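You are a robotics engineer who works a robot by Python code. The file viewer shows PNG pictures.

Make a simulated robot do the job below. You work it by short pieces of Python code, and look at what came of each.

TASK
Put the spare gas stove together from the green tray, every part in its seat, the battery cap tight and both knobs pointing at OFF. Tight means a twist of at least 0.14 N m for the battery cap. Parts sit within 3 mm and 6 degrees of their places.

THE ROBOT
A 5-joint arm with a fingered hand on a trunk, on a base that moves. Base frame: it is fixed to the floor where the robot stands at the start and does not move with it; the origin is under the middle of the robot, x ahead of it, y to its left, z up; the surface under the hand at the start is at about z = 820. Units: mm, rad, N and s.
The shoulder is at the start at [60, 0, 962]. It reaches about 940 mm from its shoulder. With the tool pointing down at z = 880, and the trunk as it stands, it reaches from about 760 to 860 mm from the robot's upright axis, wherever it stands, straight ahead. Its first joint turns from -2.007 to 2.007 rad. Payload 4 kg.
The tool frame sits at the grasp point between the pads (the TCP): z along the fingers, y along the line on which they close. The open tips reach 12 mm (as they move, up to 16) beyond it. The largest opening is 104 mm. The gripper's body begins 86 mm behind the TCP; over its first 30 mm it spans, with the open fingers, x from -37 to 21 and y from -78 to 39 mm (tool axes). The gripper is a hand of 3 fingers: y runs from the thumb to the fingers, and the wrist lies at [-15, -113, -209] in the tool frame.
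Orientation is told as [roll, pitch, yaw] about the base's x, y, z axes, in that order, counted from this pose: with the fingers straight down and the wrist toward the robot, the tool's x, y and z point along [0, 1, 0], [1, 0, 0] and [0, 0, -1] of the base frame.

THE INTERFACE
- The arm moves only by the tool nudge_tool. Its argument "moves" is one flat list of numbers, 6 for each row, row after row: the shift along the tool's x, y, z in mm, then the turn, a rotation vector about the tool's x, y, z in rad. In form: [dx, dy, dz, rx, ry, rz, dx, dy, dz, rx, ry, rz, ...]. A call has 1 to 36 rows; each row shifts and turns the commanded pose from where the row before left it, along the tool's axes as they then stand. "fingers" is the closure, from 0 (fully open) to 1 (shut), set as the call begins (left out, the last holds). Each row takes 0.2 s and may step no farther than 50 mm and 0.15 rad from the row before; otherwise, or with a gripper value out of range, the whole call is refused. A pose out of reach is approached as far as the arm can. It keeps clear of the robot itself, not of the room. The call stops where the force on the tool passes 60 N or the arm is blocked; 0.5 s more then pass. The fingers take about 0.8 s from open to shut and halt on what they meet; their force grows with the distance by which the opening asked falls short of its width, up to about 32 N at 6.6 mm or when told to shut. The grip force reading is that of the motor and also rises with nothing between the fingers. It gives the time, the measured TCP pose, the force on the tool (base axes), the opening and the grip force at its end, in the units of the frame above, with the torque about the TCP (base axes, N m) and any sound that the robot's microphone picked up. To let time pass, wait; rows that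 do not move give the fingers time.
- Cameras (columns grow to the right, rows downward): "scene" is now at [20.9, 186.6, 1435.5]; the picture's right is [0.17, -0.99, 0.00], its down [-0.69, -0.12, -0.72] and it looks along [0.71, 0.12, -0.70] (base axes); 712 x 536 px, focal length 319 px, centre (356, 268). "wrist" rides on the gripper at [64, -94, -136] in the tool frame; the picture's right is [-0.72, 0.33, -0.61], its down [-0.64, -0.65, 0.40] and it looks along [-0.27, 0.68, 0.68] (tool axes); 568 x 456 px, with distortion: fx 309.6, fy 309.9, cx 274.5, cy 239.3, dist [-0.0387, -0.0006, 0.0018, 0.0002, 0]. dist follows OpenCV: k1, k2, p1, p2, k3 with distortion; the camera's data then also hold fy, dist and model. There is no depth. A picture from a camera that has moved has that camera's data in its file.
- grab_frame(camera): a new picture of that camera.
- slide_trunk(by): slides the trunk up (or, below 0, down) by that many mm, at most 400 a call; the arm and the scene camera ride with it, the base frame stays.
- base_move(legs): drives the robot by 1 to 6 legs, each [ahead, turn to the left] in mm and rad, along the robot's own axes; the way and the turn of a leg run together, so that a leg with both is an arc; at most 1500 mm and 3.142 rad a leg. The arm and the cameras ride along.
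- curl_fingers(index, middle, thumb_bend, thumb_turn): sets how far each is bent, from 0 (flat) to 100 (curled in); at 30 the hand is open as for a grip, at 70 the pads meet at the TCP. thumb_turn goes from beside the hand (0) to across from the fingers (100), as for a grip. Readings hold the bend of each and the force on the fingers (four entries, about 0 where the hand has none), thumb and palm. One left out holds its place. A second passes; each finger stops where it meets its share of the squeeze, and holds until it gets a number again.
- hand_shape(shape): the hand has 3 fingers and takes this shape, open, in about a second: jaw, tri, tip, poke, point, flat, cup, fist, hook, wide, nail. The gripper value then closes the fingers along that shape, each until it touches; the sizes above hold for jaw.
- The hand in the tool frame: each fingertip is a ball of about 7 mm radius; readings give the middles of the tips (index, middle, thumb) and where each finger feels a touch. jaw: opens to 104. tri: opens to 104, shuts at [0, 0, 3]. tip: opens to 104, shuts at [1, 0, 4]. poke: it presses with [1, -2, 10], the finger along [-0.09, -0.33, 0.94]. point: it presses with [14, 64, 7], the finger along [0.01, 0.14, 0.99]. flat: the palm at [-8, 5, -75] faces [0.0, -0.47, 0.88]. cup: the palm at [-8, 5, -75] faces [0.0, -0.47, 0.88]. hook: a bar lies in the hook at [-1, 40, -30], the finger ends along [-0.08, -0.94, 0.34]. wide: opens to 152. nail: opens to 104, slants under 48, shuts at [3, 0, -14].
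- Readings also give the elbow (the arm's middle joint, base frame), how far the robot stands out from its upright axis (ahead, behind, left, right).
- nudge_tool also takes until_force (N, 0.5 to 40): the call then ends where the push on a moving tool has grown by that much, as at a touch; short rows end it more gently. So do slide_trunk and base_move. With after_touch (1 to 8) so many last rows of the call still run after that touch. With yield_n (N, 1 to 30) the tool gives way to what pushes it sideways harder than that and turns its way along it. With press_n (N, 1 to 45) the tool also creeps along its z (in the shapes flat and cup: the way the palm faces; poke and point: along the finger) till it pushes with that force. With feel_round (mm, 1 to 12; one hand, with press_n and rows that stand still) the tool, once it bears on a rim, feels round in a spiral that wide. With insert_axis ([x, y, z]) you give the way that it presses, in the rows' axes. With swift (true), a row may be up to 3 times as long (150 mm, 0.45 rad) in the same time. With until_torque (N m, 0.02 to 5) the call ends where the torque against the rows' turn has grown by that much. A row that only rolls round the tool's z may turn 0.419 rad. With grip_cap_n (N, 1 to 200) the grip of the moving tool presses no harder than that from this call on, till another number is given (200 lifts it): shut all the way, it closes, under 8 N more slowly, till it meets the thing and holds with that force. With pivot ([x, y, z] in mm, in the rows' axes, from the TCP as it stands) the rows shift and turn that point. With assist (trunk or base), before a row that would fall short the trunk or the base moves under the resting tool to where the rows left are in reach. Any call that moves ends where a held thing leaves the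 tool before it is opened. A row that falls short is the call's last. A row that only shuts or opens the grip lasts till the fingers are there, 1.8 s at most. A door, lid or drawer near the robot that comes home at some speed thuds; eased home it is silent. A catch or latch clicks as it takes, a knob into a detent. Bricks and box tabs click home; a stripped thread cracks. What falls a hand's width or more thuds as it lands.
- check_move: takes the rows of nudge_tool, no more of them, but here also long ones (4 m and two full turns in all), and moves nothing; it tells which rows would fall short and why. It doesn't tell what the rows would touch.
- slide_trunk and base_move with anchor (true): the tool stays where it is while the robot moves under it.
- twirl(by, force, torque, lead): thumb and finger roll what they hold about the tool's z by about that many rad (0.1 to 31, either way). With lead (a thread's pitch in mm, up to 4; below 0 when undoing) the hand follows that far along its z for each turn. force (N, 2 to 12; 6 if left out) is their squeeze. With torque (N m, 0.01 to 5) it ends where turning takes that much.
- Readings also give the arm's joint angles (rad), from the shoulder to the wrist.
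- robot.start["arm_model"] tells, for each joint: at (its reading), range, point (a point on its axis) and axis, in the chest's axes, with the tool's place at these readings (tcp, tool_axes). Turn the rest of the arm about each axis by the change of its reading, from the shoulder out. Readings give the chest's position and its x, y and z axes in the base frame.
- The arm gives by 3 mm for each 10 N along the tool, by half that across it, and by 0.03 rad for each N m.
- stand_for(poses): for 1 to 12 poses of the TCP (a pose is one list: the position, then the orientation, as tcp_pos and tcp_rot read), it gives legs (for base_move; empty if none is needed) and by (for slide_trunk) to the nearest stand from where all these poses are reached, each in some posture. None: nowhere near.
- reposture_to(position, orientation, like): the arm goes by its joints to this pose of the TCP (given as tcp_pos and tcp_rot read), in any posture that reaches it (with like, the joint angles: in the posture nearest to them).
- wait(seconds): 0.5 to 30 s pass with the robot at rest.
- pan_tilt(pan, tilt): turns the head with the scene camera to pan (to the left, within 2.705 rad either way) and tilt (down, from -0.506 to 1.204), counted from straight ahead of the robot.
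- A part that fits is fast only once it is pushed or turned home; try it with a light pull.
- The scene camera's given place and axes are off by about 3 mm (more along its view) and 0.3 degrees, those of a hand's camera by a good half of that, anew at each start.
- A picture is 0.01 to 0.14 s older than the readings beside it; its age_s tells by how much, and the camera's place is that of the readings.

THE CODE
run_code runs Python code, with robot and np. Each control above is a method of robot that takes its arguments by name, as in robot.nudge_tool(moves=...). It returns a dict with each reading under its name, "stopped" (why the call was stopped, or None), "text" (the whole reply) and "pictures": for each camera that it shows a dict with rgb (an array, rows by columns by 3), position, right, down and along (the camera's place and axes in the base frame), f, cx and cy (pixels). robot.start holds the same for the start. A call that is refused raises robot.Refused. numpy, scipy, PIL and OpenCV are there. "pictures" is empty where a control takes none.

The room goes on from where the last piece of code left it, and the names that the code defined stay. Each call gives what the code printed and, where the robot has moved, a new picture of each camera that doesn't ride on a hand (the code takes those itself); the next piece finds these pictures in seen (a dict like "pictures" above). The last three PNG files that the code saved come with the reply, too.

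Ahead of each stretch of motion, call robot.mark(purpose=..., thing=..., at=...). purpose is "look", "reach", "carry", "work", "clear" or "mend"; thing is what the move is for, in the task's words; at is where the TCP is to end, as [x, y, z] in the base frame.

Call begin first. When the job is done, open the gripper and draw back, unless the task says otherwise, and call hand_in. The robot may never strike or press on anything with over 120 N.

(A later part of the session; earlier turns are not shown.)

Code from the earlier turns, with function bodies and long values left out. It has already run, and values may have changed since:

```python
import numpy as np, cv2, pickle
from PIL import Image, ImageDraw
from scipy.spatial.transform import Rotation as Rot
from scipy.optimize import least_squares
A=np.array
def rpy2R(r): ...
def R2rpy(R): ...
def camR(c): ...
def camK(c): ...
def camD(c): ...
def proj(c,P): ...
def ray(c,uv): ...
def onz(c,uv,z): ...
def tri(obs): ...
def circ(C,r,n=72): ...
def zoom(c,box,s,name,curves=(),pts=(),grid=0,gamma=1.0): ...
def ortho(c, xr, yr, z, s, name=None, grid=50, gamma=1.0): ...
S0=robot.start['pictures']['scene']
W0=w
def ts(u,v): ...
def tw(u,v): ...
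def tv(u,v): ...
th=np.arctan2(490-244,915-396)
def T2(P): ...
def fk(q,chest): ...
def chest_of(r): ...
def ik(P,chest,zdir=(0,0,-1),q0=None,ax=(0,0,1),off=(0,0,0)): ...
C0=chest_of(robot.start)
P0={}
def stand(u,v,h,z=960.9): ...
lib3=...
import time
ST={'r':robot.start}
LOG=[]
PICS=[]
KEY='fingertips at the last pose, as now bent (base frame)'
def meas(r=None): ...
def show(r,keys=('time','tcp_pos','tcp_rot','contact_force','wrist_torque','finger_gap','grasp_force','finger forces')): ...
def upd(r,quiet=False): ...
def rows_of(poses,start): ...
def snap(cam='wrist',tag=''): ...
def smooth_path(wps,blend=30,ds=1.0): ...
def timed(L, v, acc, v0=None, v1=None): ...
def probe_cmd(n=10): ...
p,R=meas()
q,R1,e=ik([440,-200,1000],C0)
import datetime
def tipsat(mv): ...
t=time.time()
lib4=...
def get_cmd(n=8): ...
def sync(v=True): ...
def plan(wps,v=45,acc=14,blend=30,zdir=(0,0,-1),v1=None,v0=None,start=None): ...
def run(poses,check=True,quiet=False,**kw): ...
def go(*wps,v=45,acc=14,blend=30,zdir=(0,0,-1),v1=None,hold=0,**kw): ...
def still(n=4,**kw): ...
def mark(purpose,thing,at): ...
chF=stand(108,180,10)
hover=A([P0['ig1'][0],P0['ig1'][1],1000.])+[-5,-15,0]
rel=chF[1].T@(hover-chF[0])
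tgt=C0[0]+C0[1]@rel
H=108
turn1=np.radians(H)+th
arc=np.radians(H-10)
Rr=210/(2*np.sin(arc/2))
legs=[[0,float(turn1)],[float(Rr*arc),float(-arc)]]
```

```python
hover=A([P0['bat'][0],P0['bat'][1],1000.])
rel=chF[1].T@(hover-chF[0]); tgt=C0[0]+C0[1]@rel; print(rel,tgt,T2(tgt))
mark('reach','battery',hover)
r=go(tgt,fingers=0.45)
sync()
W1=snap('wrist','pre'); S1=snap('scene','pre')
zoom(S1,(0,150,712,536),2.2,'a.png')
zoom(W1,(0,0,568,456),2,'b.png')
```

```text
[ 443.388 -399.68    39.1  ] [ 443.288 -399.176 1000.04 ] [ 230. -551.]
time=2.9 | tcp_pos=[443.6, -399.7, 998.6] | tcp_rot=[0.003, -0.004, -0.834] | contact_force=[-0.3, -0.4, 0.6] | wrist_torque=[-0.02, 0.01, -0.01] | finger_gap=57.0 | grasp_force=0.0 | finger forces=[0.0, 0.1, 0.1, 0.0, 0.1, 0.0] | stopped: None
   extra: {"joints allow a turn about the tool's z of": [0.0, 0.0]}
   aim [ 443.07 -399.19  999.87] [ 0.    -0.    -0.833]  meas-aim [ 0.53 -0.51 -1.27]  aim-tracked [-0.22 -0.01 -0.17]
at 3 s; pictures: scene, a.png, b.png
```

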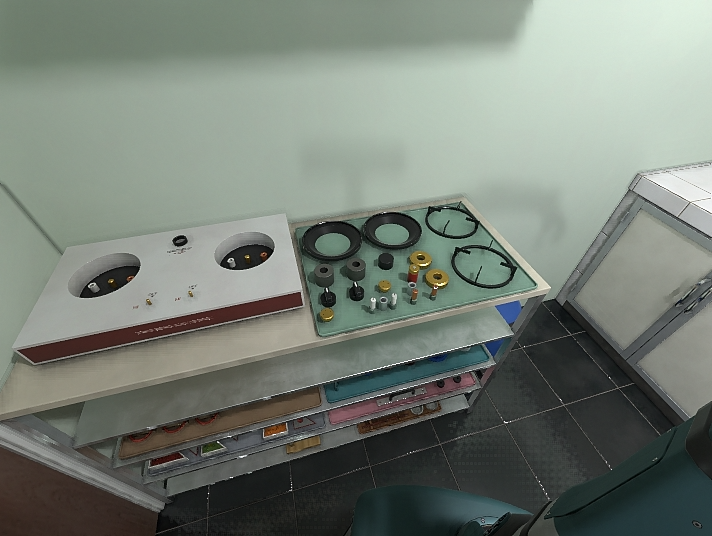

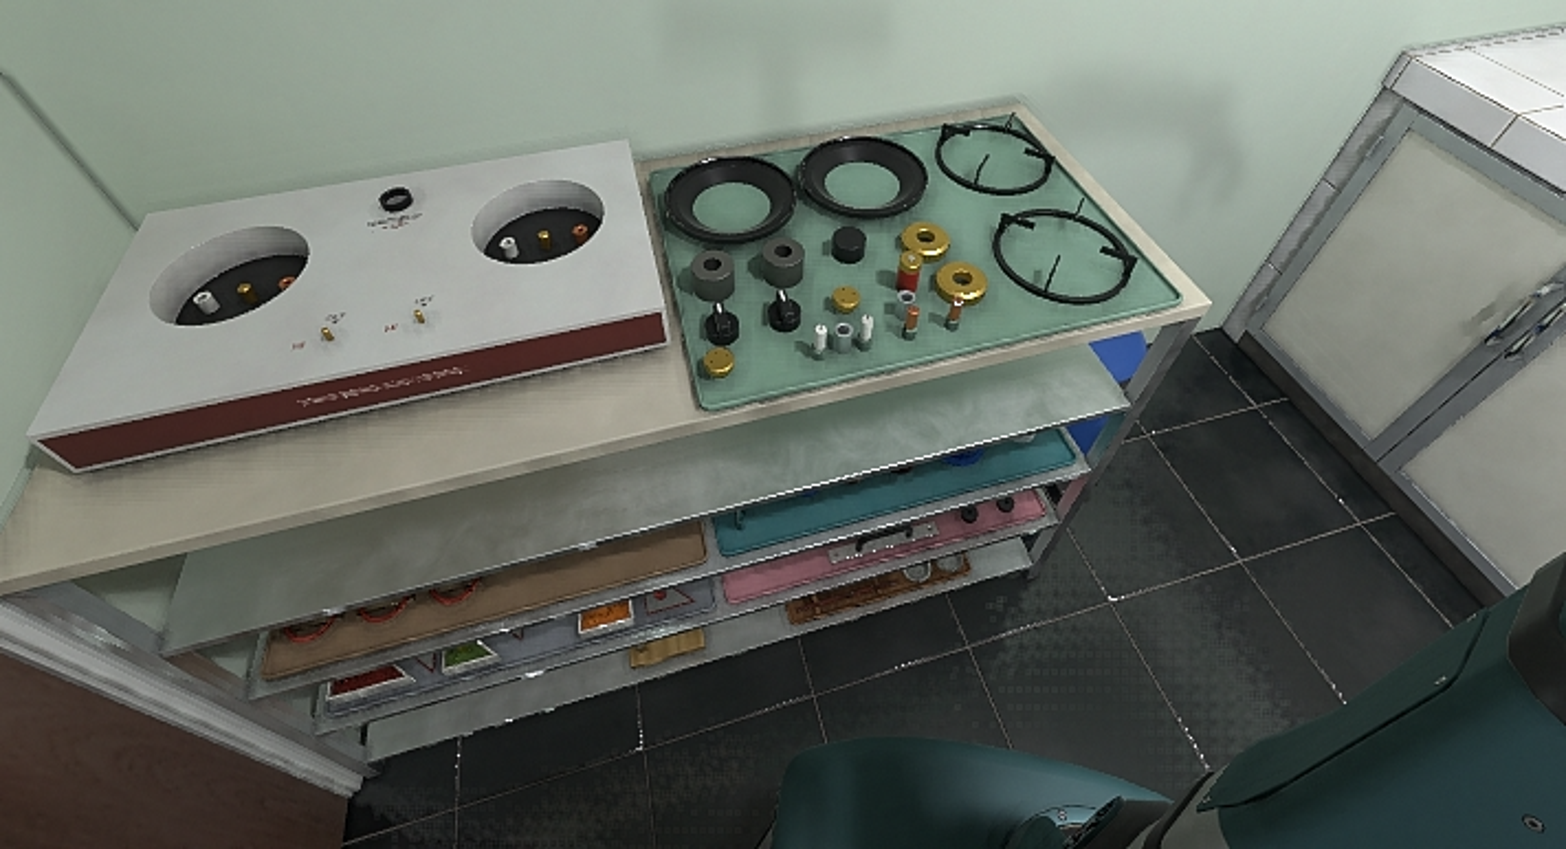

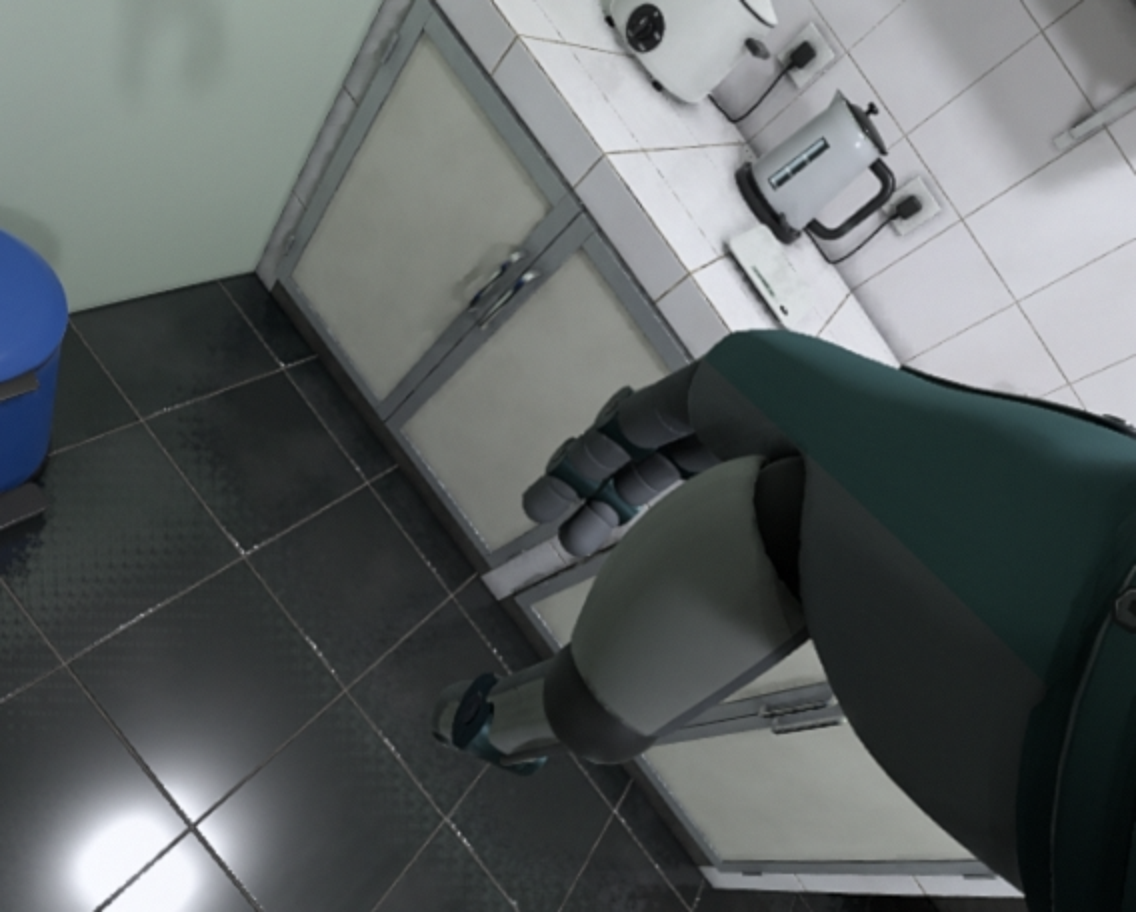

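```python
mark('reach','battery',hover)
r=upd(robot.base_move(legs=legs)); print(r['text'])
sync()
W2=snap('wrist','hover_bat'); S2=snap('scene','stand1')
zoom(S2,(0,100,712,400),2.4,'a.png')
zoom(W2,(0,0,568,456),2.2,'b.png',grid=50)
print(T2(r['chest position']))
```

```text
time=13.0 | tcp_pos=[610.4, 163.1, 999.3] | tcp_rot=[0.001, -0.002, -0.184] | contact_force=[-0.8, 0.5, 0.9] | wrist_torque=[0.0, 0.01, -0.02] | finger_gap=57.0 | grasp_force=0.1 | finger forces=[0.0, 0.0, 0.0, 0.0, 0.1, 0.0] | stopped: None
   extra: {'cut short': 'leg 2'}
time: 13.0
tcp_pos: [610.4, 163.1, 999.3]
tcp_rot: [0.001, -0.002, -0.184]
contact_force: [-0.8, 0.5, 0.9]
wrist_torque: [0.0, 0.01, -0.02]
finger_gap: 57.0
grasp_force: 0.1
shape: jaw
bend: [48.0, 48.0, 48.0, 100.0]
finger forces: [0.0, 0.0, 0.0, 0.0, 0.1, 0.0]
fingertips: [[6.1, 36.3, 3.8], [-11.3, 35.6, 4.6], [0.2, -36.2, 2.7]]
joint angles: [0.833, 0.164, 0.0, 1.745, 0.0, 0.585, 0.0]
elbow: [154.5, 230.5, 1292.9]
trunk travel left (down, up): [-475.0, 515.0]
robot x, y, heading: [15.3, 212.2, 0.65]
stands out: [494.0, 286.0, 326.0, 463.0]
chest position: [15.7, 212.6, 962.0]
chest axes: [[0.7959, 0.6054, -0.0001], [-0.6054, 0.7959, 0.0001], [0.0002, 0.0, 1.0]]
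head pan, tilt: [0.166, 0.771]
cut short: leg 2
   aim [610.25 162.71 999.36] [ 0.001 -0.002 -0.183]  meas-aim [ 0.15  0.39 -0.06]  aim-tracked [167.18 561.89  -0.51]
[105. 185.]
at 13 s; pictures: scene, a.png, b.png
```

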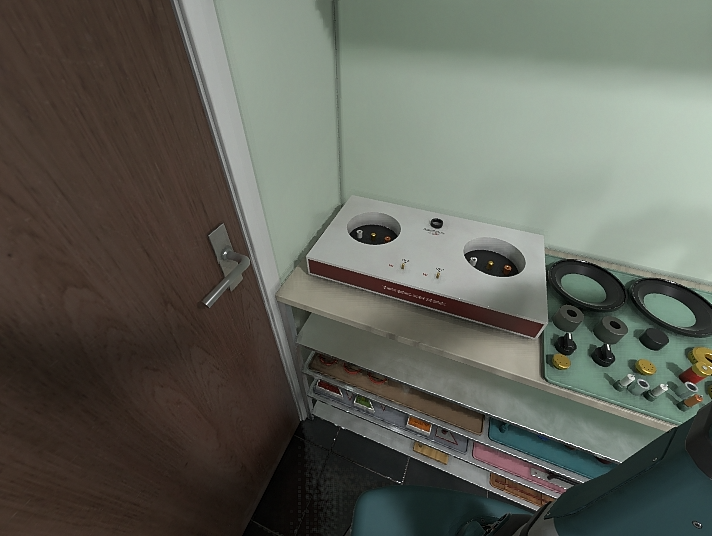

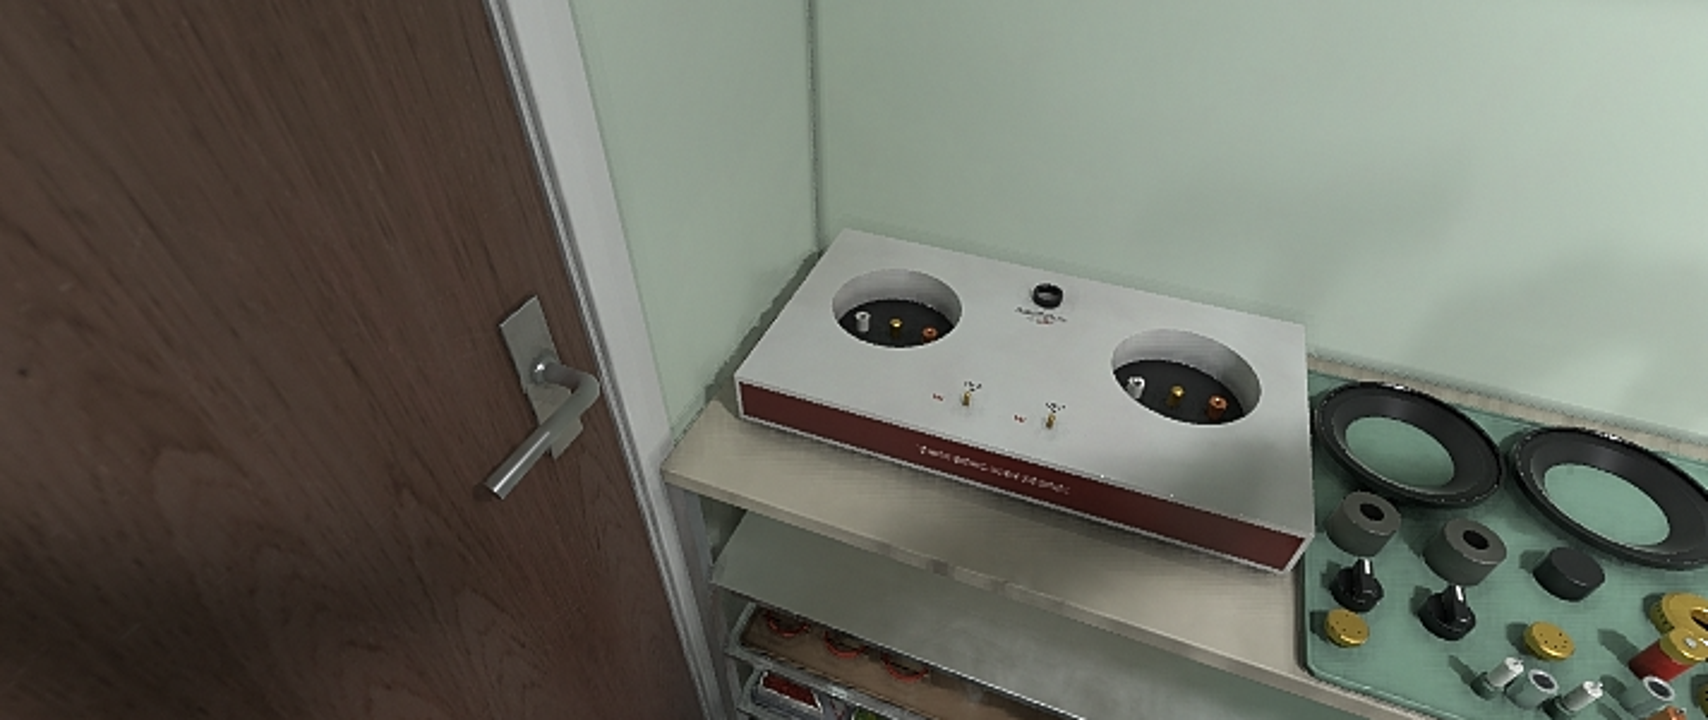

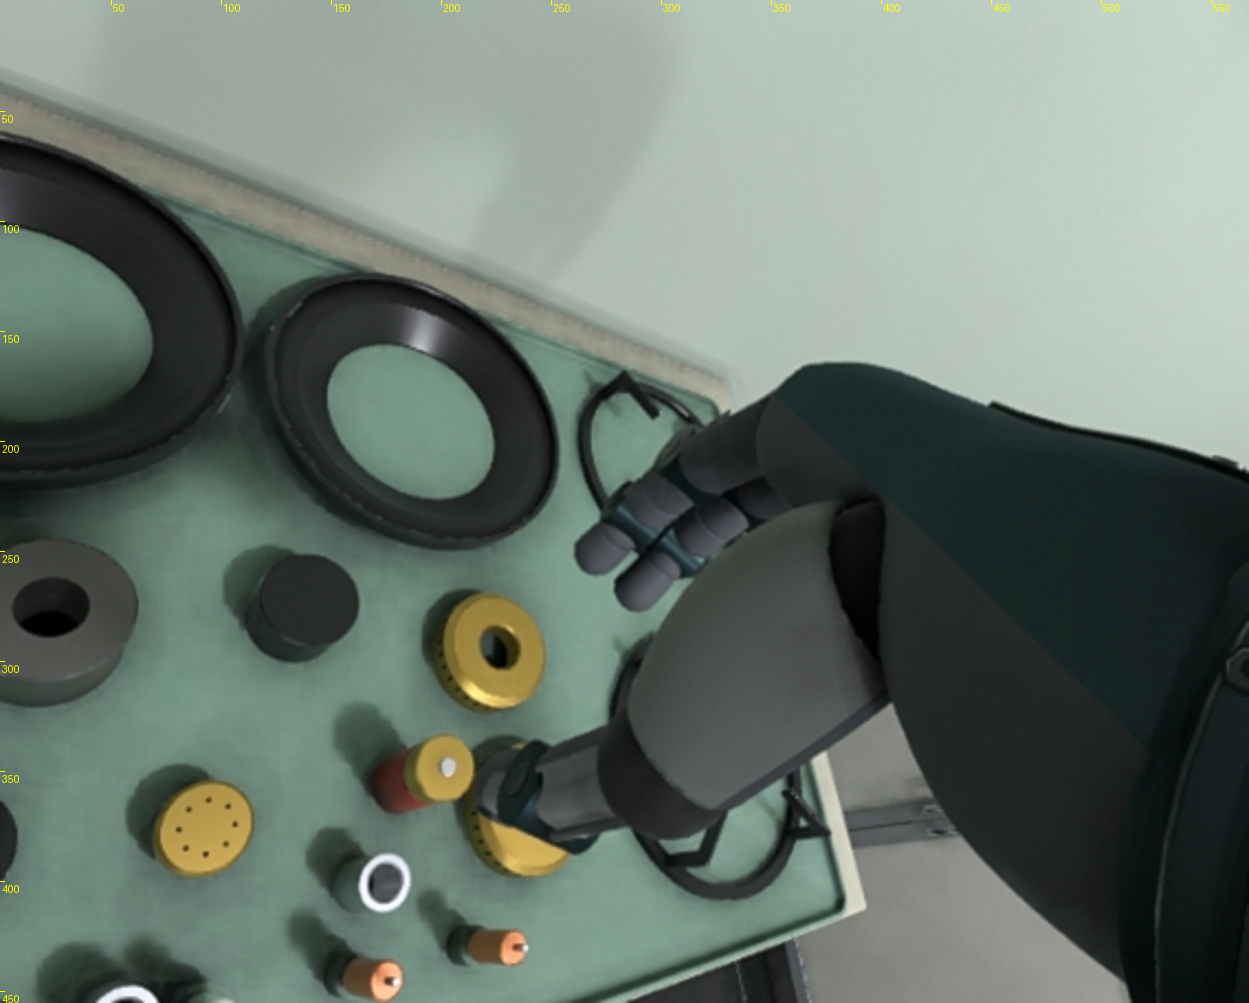

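```python
W0['tcp']=meas(robot.start); W0['cam']='wrist'; S0['cam']='scene'
for c in (W0,W1,W2):
    p,R=c['tcp']; print(R.T@(c['position']-p),Rot.from_matrix(R.T@camR(c)).as_rotvec())
zoom(W2,(60,320,280,456),7,'a.png',grid=10,gamma=0.8)
zoom(W0,(0,170,190,340),7,'b.png',grid=10,gamma=0.8)
zoom(S2,(535,290,712,425),8,'c.png',grid=10,gamma=0.7)
```

```text
[  64.455  -95.471 -136.265] [-0.674  0.837  2.348]
[  64.339  -95.514 -137.191] [-0.682  0.836  2.342]
[  64.15   -94.645 -135.025] [-0.678  0.835  2.345]
at 13 s; pictures: a.png, b.png, c.png
```

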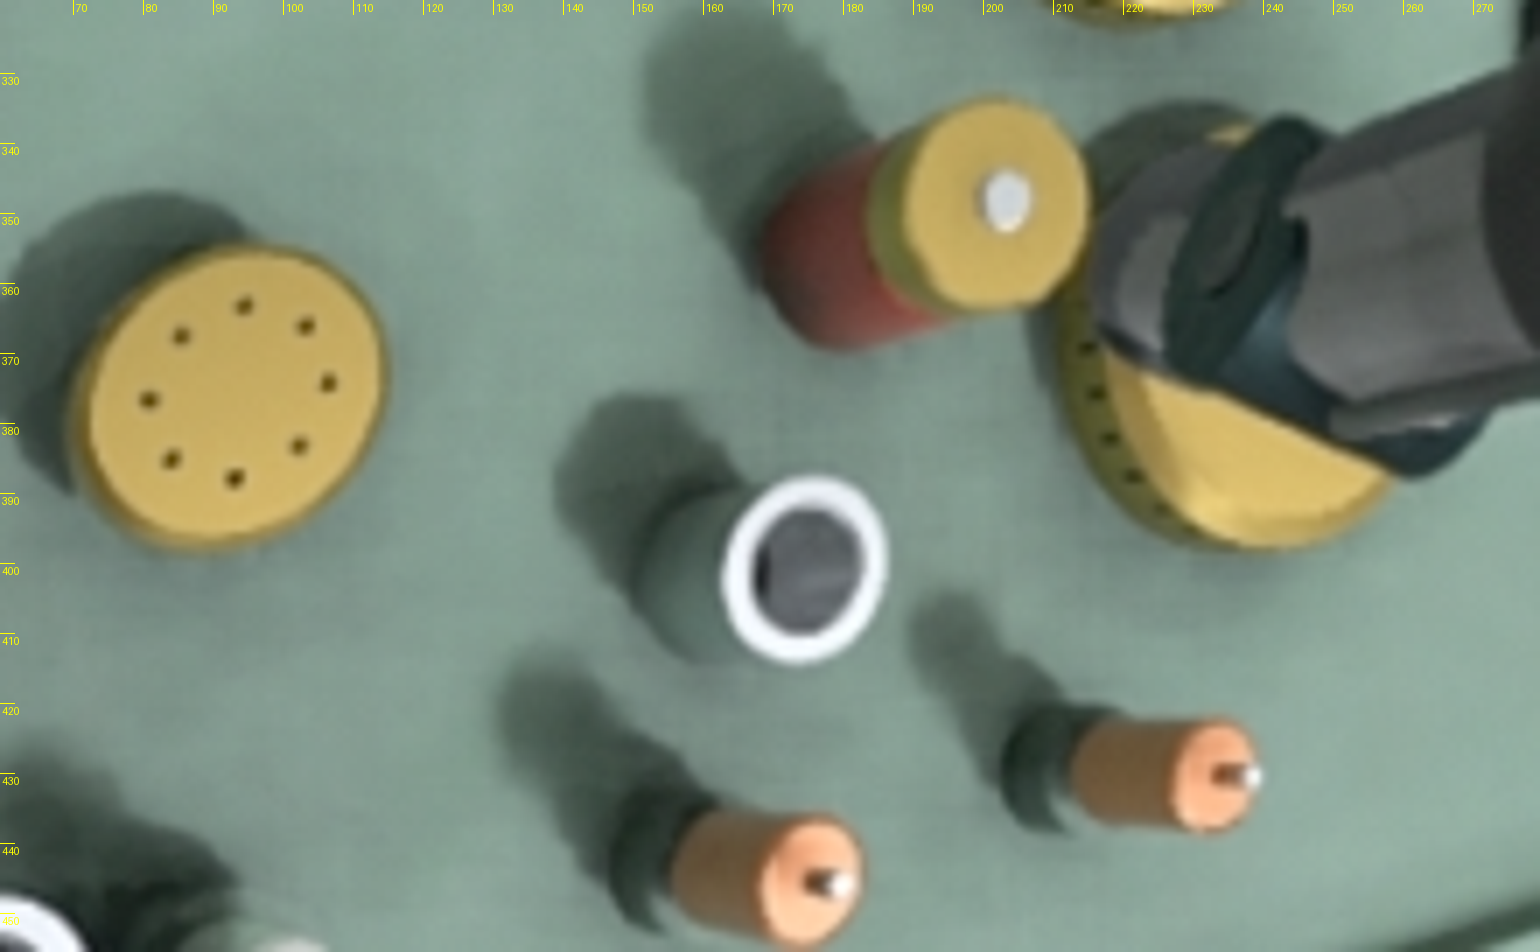

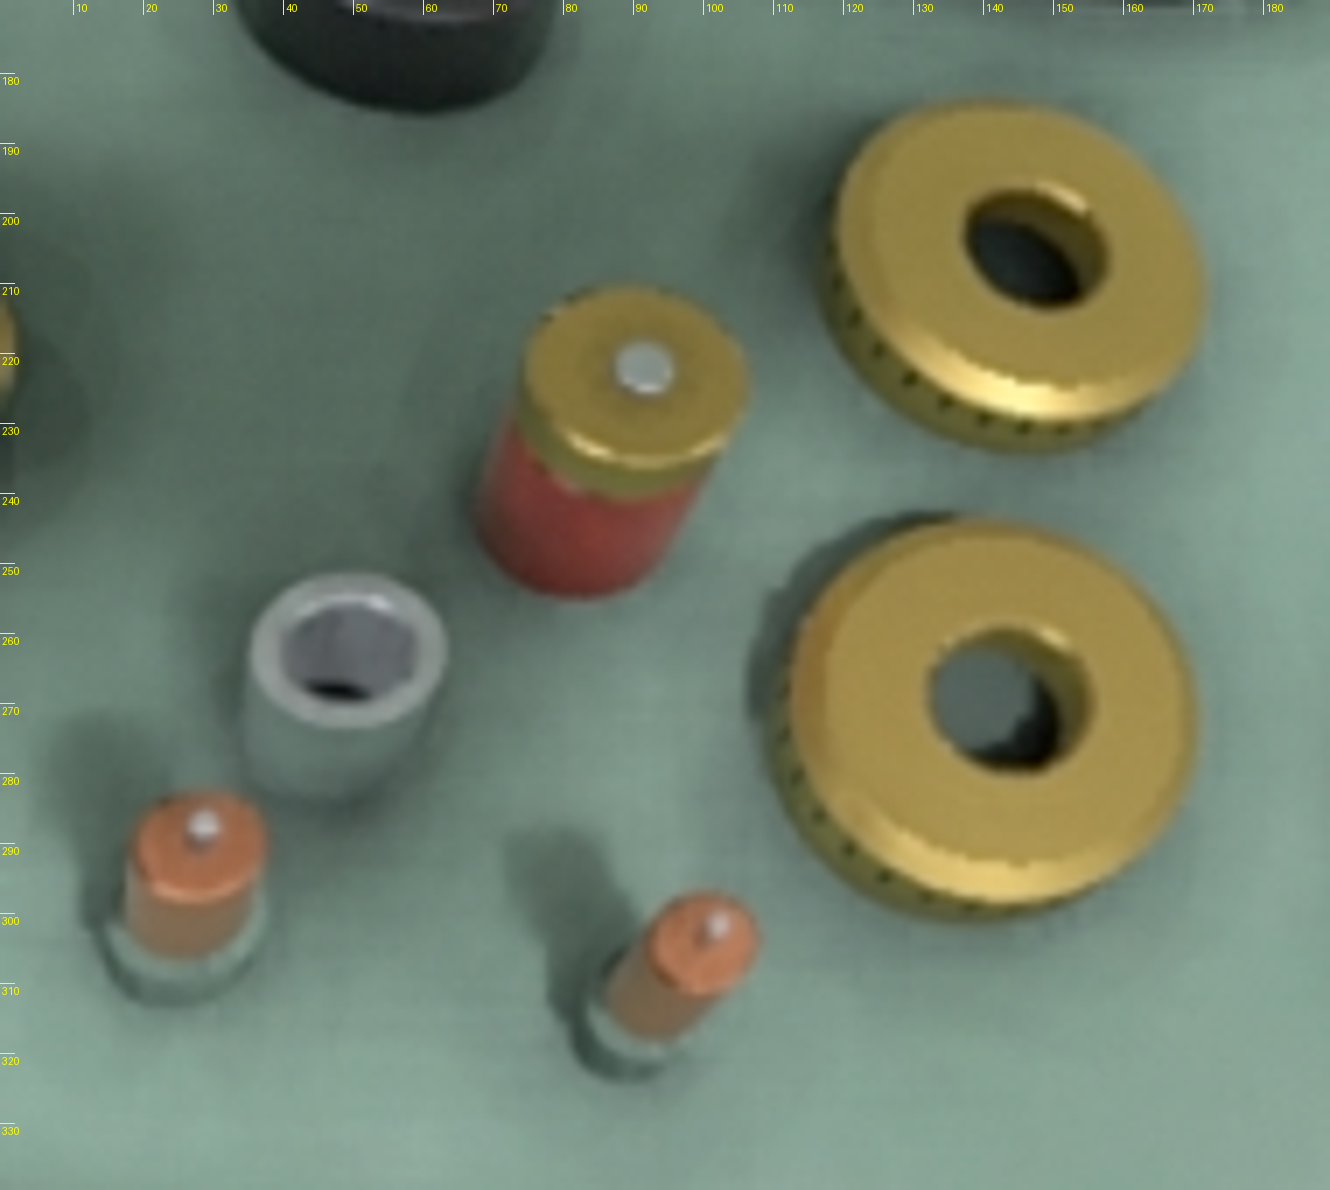

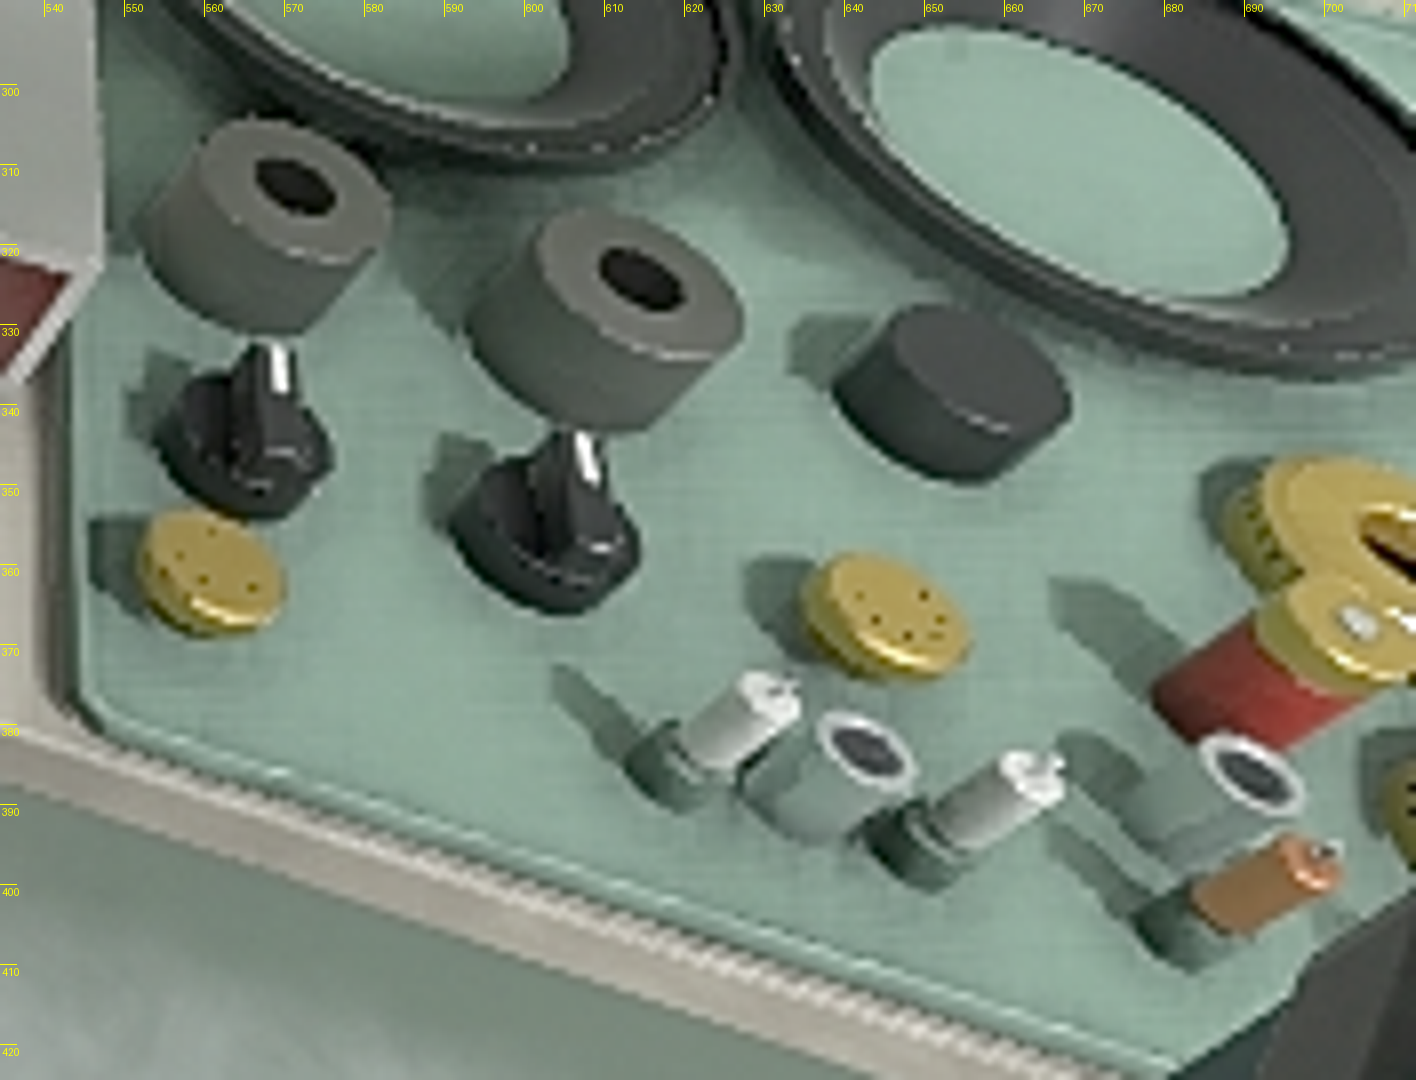

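```python
lib5 = r'''
from scipy.ndimage import map_coordinates, gaussian_filter
def _img(c):
    if 'fimg' not in c: c['fimg']=np.stack([gaussian_filter(c['rgb'][...,k].astype(float),0.5) for k in range(3)],-1)
    return c['fimg']
def edges(c,curve,tang,search=3.0,pol=0,outv=None):
    uv=proj(c,curve); t=proj(c,curve+0.05*tang)-uv; t/=np.linalg.norm(t,axis=1,keepdims=True); n=np.c_[t[:,1],-t[:,0]]
    if outv is not None:
        o=proj(c,curve+0.05*outv)-uv; n*=np.sign((o*n).sum(1))[:,None]
    s=np.arange(-search-0.5,search+0.51,0.125); X=uv[:,None,:]+s[None,:,None]*n[:,None,:]; I=_img(c)
    V=np.stack([map_coordinates(I[...,k],[X[...,1],X[...,0]],order=3 if False else 1,mode='nearest') for k in range(3)],-1)
    D=V[:,8:]-V[:,:-8]; sc=s[4:-4]
    G=np.linalg.norm(D,axis=2) if pol==0 else np.maximum(0,pol*D.sum(2)/np.sqrt(3))
    G=gaussian_filter(G,(0,2)); k=G.argmax(1); g=G.max(1); off=np.zeros(len(k))
    for i in range(len(k)):
        a,b=max(0,k[i]-6),min(len(sc),k[i]+7); w=np.maximum(G[i,a:b]-0.6*g[i],0); off[i]=(w*sc[a:b]).sum()/(w.sum()+1e-9)
    H,W=I.shape[:2]; ok=(k>0)&(k<len(sc)-1)&(uv[:,0]>2)&(uv[:,0]<W-3)&(uv[:,1]>2)&(uv[:,1]<H-3)
    return uv+off[:,None]*n,n,g*ok
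def fitc(c,C,r,search=3.0,pol=0,arc=(0,360),fixr=False,gmin=5,n=60,iters=3,skip=None):
    # arc in degrees, 0 = the side facing the camera, counter-clockwise seen from above
    C=A(C,float).copy(); d=c['position']-C; a0=np.arctan2(d[1],d[0])
    arcs=arc if isinstance(arc[0],(tuple,list)) else [arc]
    t=a0+np.radians(np.concatenate([np.linspace(a,b,max(4,int(n*(b-a)/360)),endpoint=False) for a,b in arcs])); U=np.c_[np.cos(t),np.sin(t),0*t]; Tn=np.c_[-np.sin(t),np.cos(t),0*t]
    for it in range(iters):
        e,nn,g=edges(c,C+r*U,Tn,max(1.5,search/(1+it*0.7)),pol,U); ok=g>gmin
        if ok.sum()<5: return None
        w=np.minimum(1,g[ok]/np.median(g[ok]))
        def f(x): return w*((proj(c,C+[x[0],x[1],0]+(r+(0 if fixr else x[2]))*U[ok])-e[ok])*nn[ok]).sum(1)
        s=least_squares(f,np.zeros(3),loss='cauchy',f_scale=0.35); C[:2]+=s.x[:2]; r+=0 if fixr else s.x[2]
    return dict(C=C,r=r,uv=proj(c,C)[0],res=float(np.median(abs(s.fun))),n=int(ok.sum()),e=e[ok],dist=np.linalg.norm(C-c['position']))
def tile(ims,name,cols=3):
    w=max(i.width for i in ims); h=max(i.height for i in ims); rows=(len(ims)+cols-1)//cols
    T=Image.new('RGB',(w*min(cols,len(ims)),h*rows))
    for k,i in enumerate(ims): T.paste(i,((k%cols)*w,(k//cols)*h))
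    T.save(name)
def around(c,P,half,size=520,**kw):
    u=proj(c,P)[0].round().astype(int); return zoom(c,(u[0]-half,u[1]-half,u[0]+half,u[1]+half),size/(2*half),None,**kw)
_snap=snap
def snap(cam='wrist',tag=''):
    c=_snap(cam,tag); c['cmd']=ST['cmd']; return c
'''
open('lib5.py','w').write(lib5); exec(lib5)
OBS={}  # name -> list of (cam, uv)
ims=[]
def add(name,c,uv,z,r,**kw):
    f=fitc(c,onz(c,uv,z),r,**kw)
    print(name,c.get('tag'),f['C'].round(2),round(f['r'],2),round(f['res'],2),f['n'])
    OBS.setdefault(name,[]).append((c,f['uv'])); ims.append(around(c,f['C'],int(max(12,f['r']*c['f']/f['dist']*1.6)),size=300,curves=[circ(f['C'],f['r'],40)],gamma=0.8)); return f
W0['tag']='W0'; S0['tag']='S0'
add('bat',W2,(203.5,348),878,3.3,pol=-1,search=2); add('bat',W0,(91.5,222),878,3.3,pol=-1,search=2)
add('tube2',W2,(174.5,401),855,10,pol=-1); add('tube2',W0,(49.5,262.5),855,10,pol=-1)
add('tc1',W2,(175.5,445.5),865,6.3,search=2); add('tc1',W0,(28,290.5),865,6.3,search=2)
add('tc2',W2,(233,430),865,6.3,search=2); add('tc2',W0,(100,304),865,6.3,search=2)
add('ring1',W2,(226.5,294.5),848,10.5,pol=1); add('ring1',W0,(147.5,205),848,10.5,pol=1)
add('bcap',W2,(140,272.5),850,21,search=2.5); add('bcap',W0,(58,155.5),850,21,search=2.5)
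add('drip2',W2,(186,190),822,52,pol=-1,arc=(100,260),search=5); add('drip2',W0,(139.5,120),822,52,pol=-1,arc=(100,260),search=5)
tile(ims,'a.png',cols=6)
for n,o in OBS.items(): print(n,tri(o))
```

```text
bat hover_bat [612.02 139.02 878.  ] 3.14 0.15 60
bat W0 [611.45 136.47 878.  ] 3.38 0.12 60
tube2 hover_bat [570.42 139.22 855.  ] 10.01 0.06 60
tube2 W0 [570.03 138.72 855.  ] 10.07 0.06 60
tc1 hover_bat [540.12 130.41 865.  ] 5.48 0.07 51
tc1 W0 [540.05 131.56 865.  ] 6.13 0.2 54
tc2 hover_bat [561.9   83.32 865.  ] 5.48 0.19 60
tc2 W0 [562.17  84.36 865.  ] 6.32 0.11 40
ring1 hover_bat [685.29 121.1  848.  ] 11.31 0.19 60
ring1 W0 [684.67 117.45 848.  ] 11.12 0.12 60
bcap hover_bat [661.62 211.93 850.  ] 20.81 0.09 51
bcap W0 [661.8  211.85 850.  ] 20.98 0.08 57
drip2 hover_bat [804.15 205.93 822.  ] 52.02 0.11 26
drip2 W0 [805.23 207.46 822.  ] 52.61 0.05 26
bat (array([613.455, 137.3  , 873.885]), [array([ 0.07, -0.09]), array([-0.1 ,  0.06])])
tube2 (array([570.471, 138.888, 853.988]), [array([-0.09,  0.11]), array([ 0.12, -0.07])])
tc1 (array([539.845, 131.207, 866.688]), [array([-0.2 ,  0.27]), array([ 0.3 , -0.16])])
tc2 (array([561.661,  84.335, 866.681]), [array([-0.02,  0.03]), array([ 0.03, -0.02])])
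ring1 (array([689.044, 118.237, 841.465]), [array([ 0.1 , -0.11]), array([-0.12,  0.08])])
bcap (array([661.755, 211.894, 849.907]), [array([ 0.07, -0.07]), array([-0.08,  0.04])])
drip2 (array([801.674, 206.241, 825.184]), [array([ 0.14, -0.14]), array([-0.15,  0.11])])
at 13 s; pictures: a.png
```

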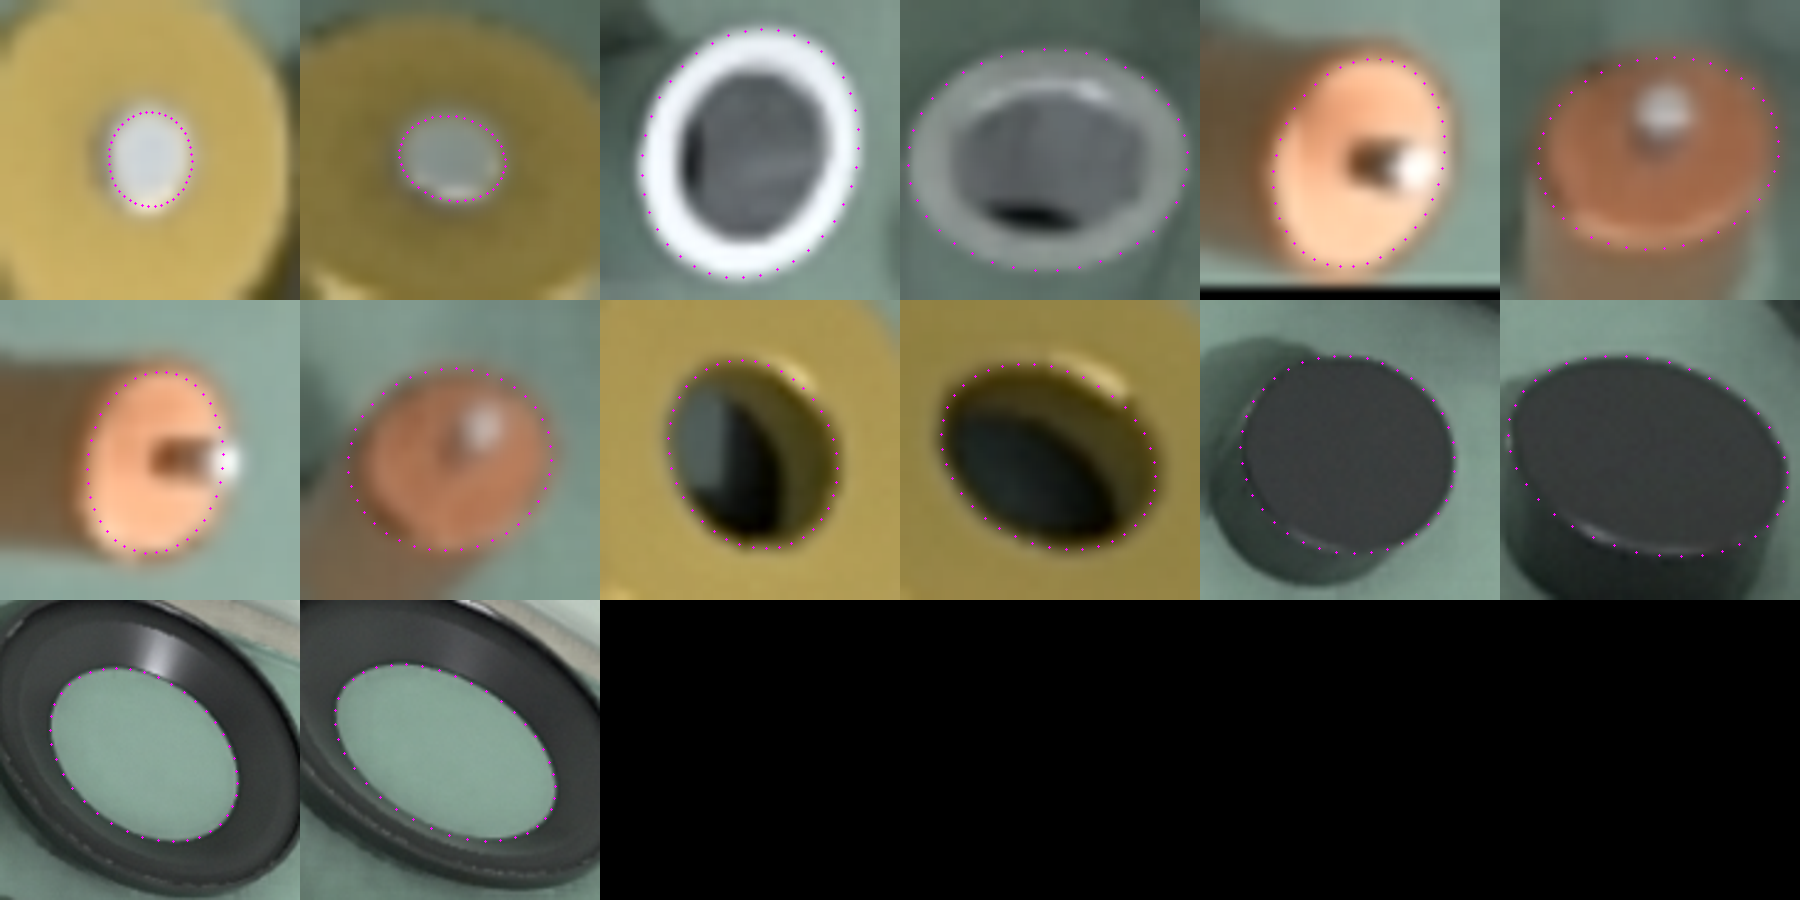

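```python
mark('look','stove and green tray',ST['cmd'][0])
r=upd(robot.pan_tilt(pan=-0.42,tilt=0.80))
S3=snap('scene','stand1b')
zoom(S3,(130,130,712,400),3,'a.png',grid=20)
def sphere_outline(c,P,r,n=40):
    d=P-c['position']; d/=np.linalg.norm(d); a=np.cross(d,[0,0,1]); a/=np.linalg.norm(a); b=np.cross(d,a)
    t=np.linspace(0,2*np.pi,n,endpoint=False); return P+r*(np.cos(t)[:,None]*a+np.sin(t)[:,None]*b)
p,R=ST['cmd']; print(ST['tips'])
print(R.T@(W2['position']-p),Rot.from_matrix(R.T@camR(W2)).as_rotvec())
zoom(W2,(200,220,340,390),6,'b.png',curves=[sphere_outline(W2,p+R@t,7) for t in ST['tips']],gamma=0.6)
```

```text
time=14.4 | tcp_pos=[610.2, 162.9, 999.4] | tcp_rot=[0.001, -0.002, -0.184] | contact_force=[-0.2, 0.2, -0.6] | wrist_torque=[0.01, 0.04, -0.03] | finger_gap=57.0 | grasp_force=0.0 | finger forces=[0.1, 0.0, 0.0, 0.0, 0.1, 0.0] | stopped: None
[[  5.958  36.071   3.948]
 [-10.888  35.181   3.99 ]
 [ -0.105 -35.941   3.133]]
[  64.596  -94.471 -135.024] [-0.678  0.835  2.346]
at 14 s; pictures: scene, a.png, b.png
```

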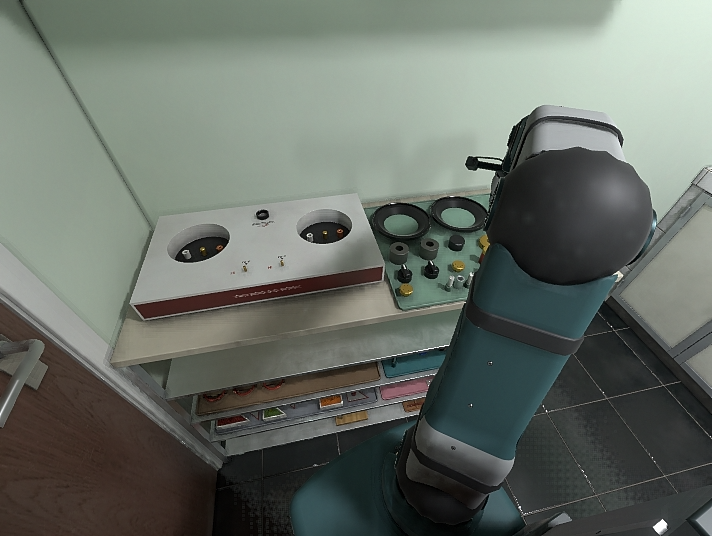

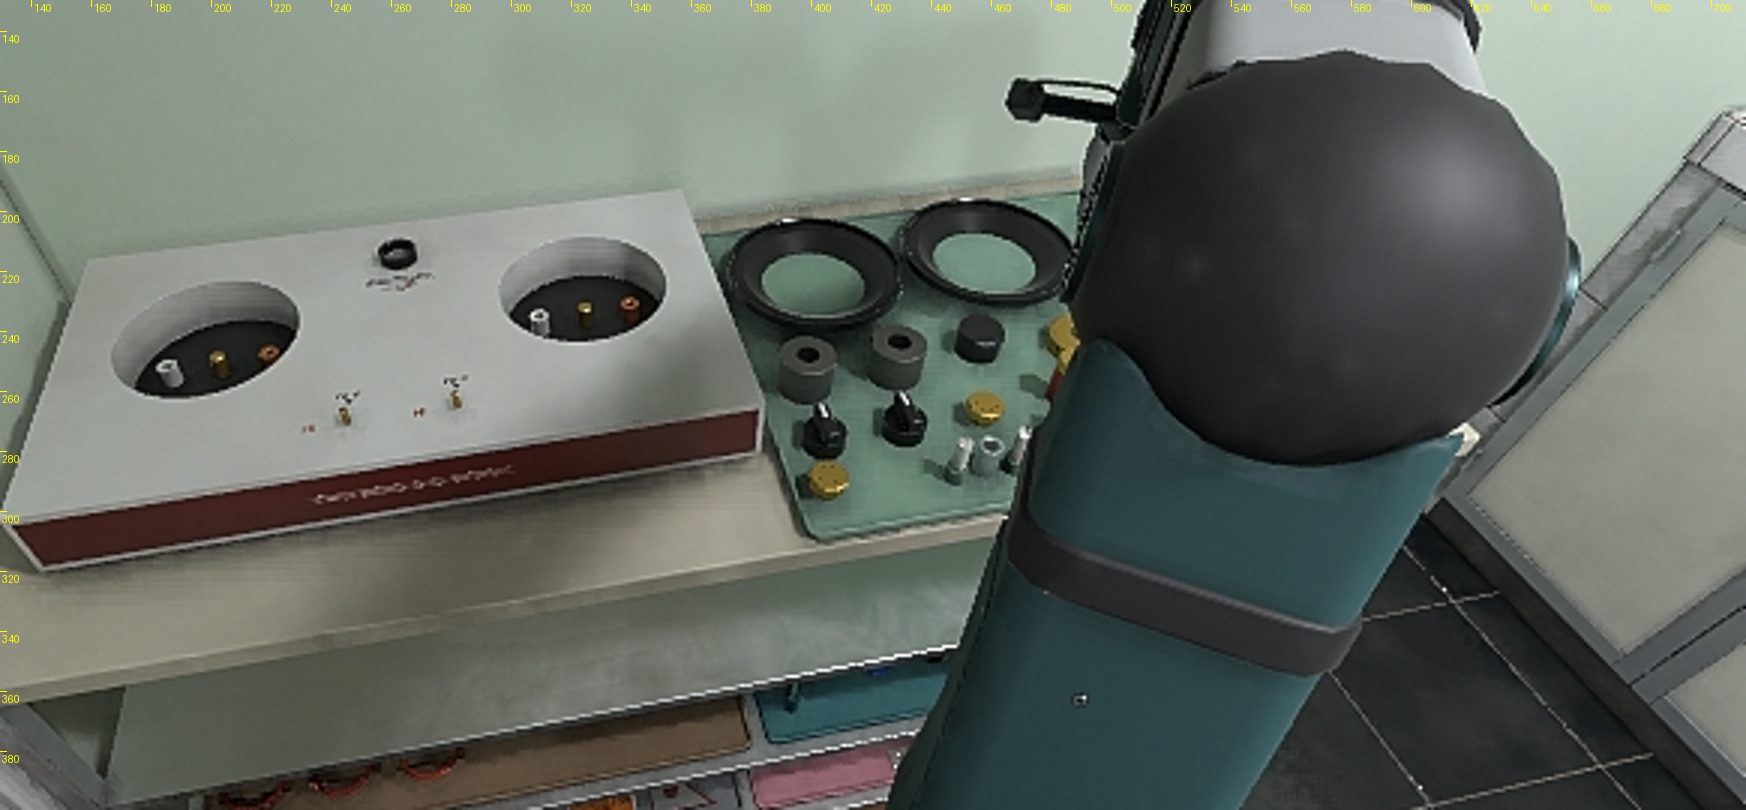

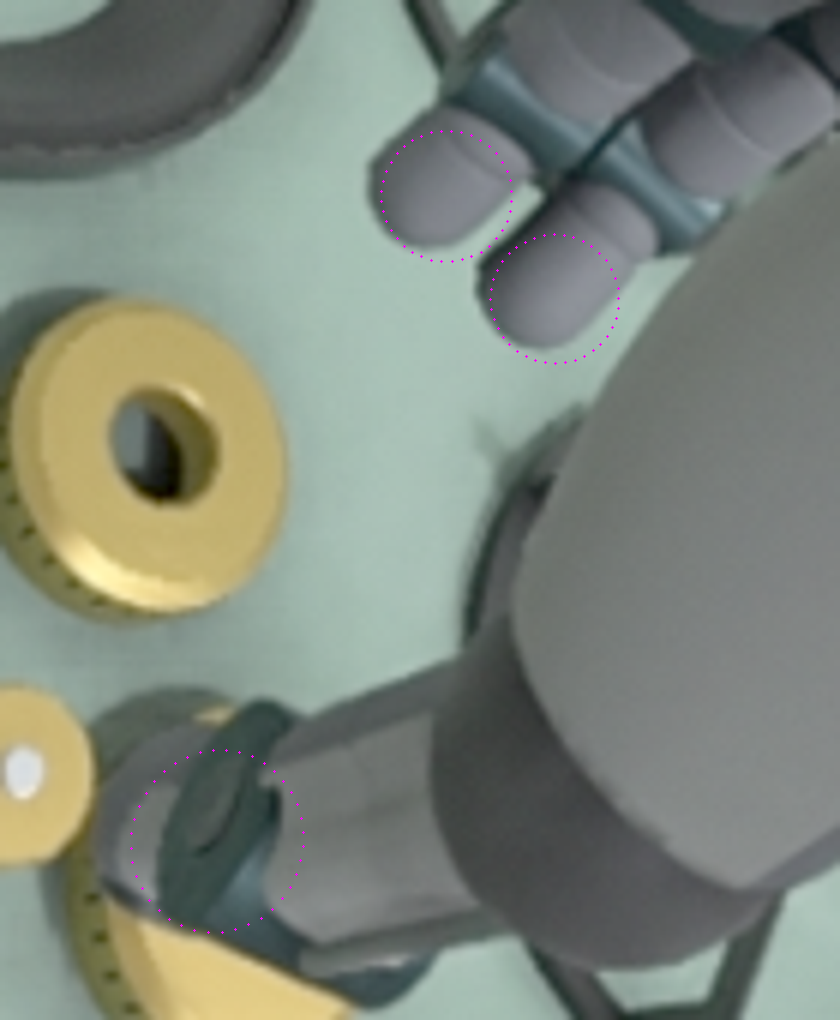

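```python
def fit_tip(c,P,r=7.0,arc=(60,250),init=(-2,-2.5),fixr=False):
    # image circle through the free outline of a fingertip; angle 0 = right, 90 = down
    u=proj(c,P)[0]; d=(P-c['position'])@camR(c); rp=r*c['f']/d[2]; ce=u+init; I=_img(c)
    t=np.radians(np.linspace(*arc,30)); n=np.c_[np.cos(t),np.sin(t)]
    for it in range(3):
        s=np.arange(-3,3.01,.125); X=ce+n[:,None,:]*(rp+s)[None,:,None]
        V=np.stack([map_coordinates(I[...,k],[X[...,1],X[...,0]],order=1) for k in range(3)],-1)
        G=gaussian_filter(np.linalg.norm(V[:,8:]-V[:,:-8],axis=2),(0,2)); e=ce+n*(rp+s[4:-4][G.argmax(1)])[:,None]
        so=least_squares(lambda x:np.linalg.norm(e-x[:2],axis=1)-(rp if fixr else x[2]),np.r_[ce,rp],loss='cauchy',f_scale=.4); ce=so.x[:2]; rp=so.x[2]
    return (ce-u).round(2),((ce-u)*d[2]/c['f']).round(2),round(rp*d[2]/c['f'],2)
for c,(p,R),tp in [(W2,ST['cmd'],ST['tips']),(W0,(A([564.13,17.63,1019.45]),rpy2R([0.002,0,0.002])),A([[6.1,58.2,2.9],[-10.8,58.6,4.2],[0,-59.2,2.4]]))]:
    print(R.T@(c['position']-p))
    for k in (0,1): print(k,fit_tip(c,p+R@tp[k],arc=(40,230)),fit_tip(c,p+R@tp[k],arc=(40,230),fixr=True))
zoom(S3,(160,205,360,280),8,'a.png',grid=10)
zoom(S2,(340,205,540,290),8,'b.png',grid=10)
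zoom(S0,(60,225,280,315),7,'c.png',grid=10)
```

```text
[  64.596  -94.471 -135.024]
0 (array([-2.74, -1.54]), array([-1.76, -0.99]), np.float64(6.82)) (array([-2.5 , -1.76]), array([-1.61, -1.14]), np.float64(7.0))
1 (array([-2.53, -2.17]), array([-1.66, -1.42]), np.float64(6.94)) (array([-2.47, -2.25]), array([-1.62, -1.48]), np.float64(7.0))
[  64.235  -95.202 -137.022]
0 (array([-0.22, -2.32]), array([-0.15, -1.61]), np.float64(7.03)) (array([-0.24, -2.26]), array([-0.17, -1.57]), np.float64(7.0))
1 (array([ 0.01, -2.09]), array([ 0.01, -1.49]), np.float64(7.01)) (array([ 0.02, -2.07]), array([ 0.01, -1.48]), np.float64(7.0))
at 14 s; pictures: a.png, b.png, c.png
```

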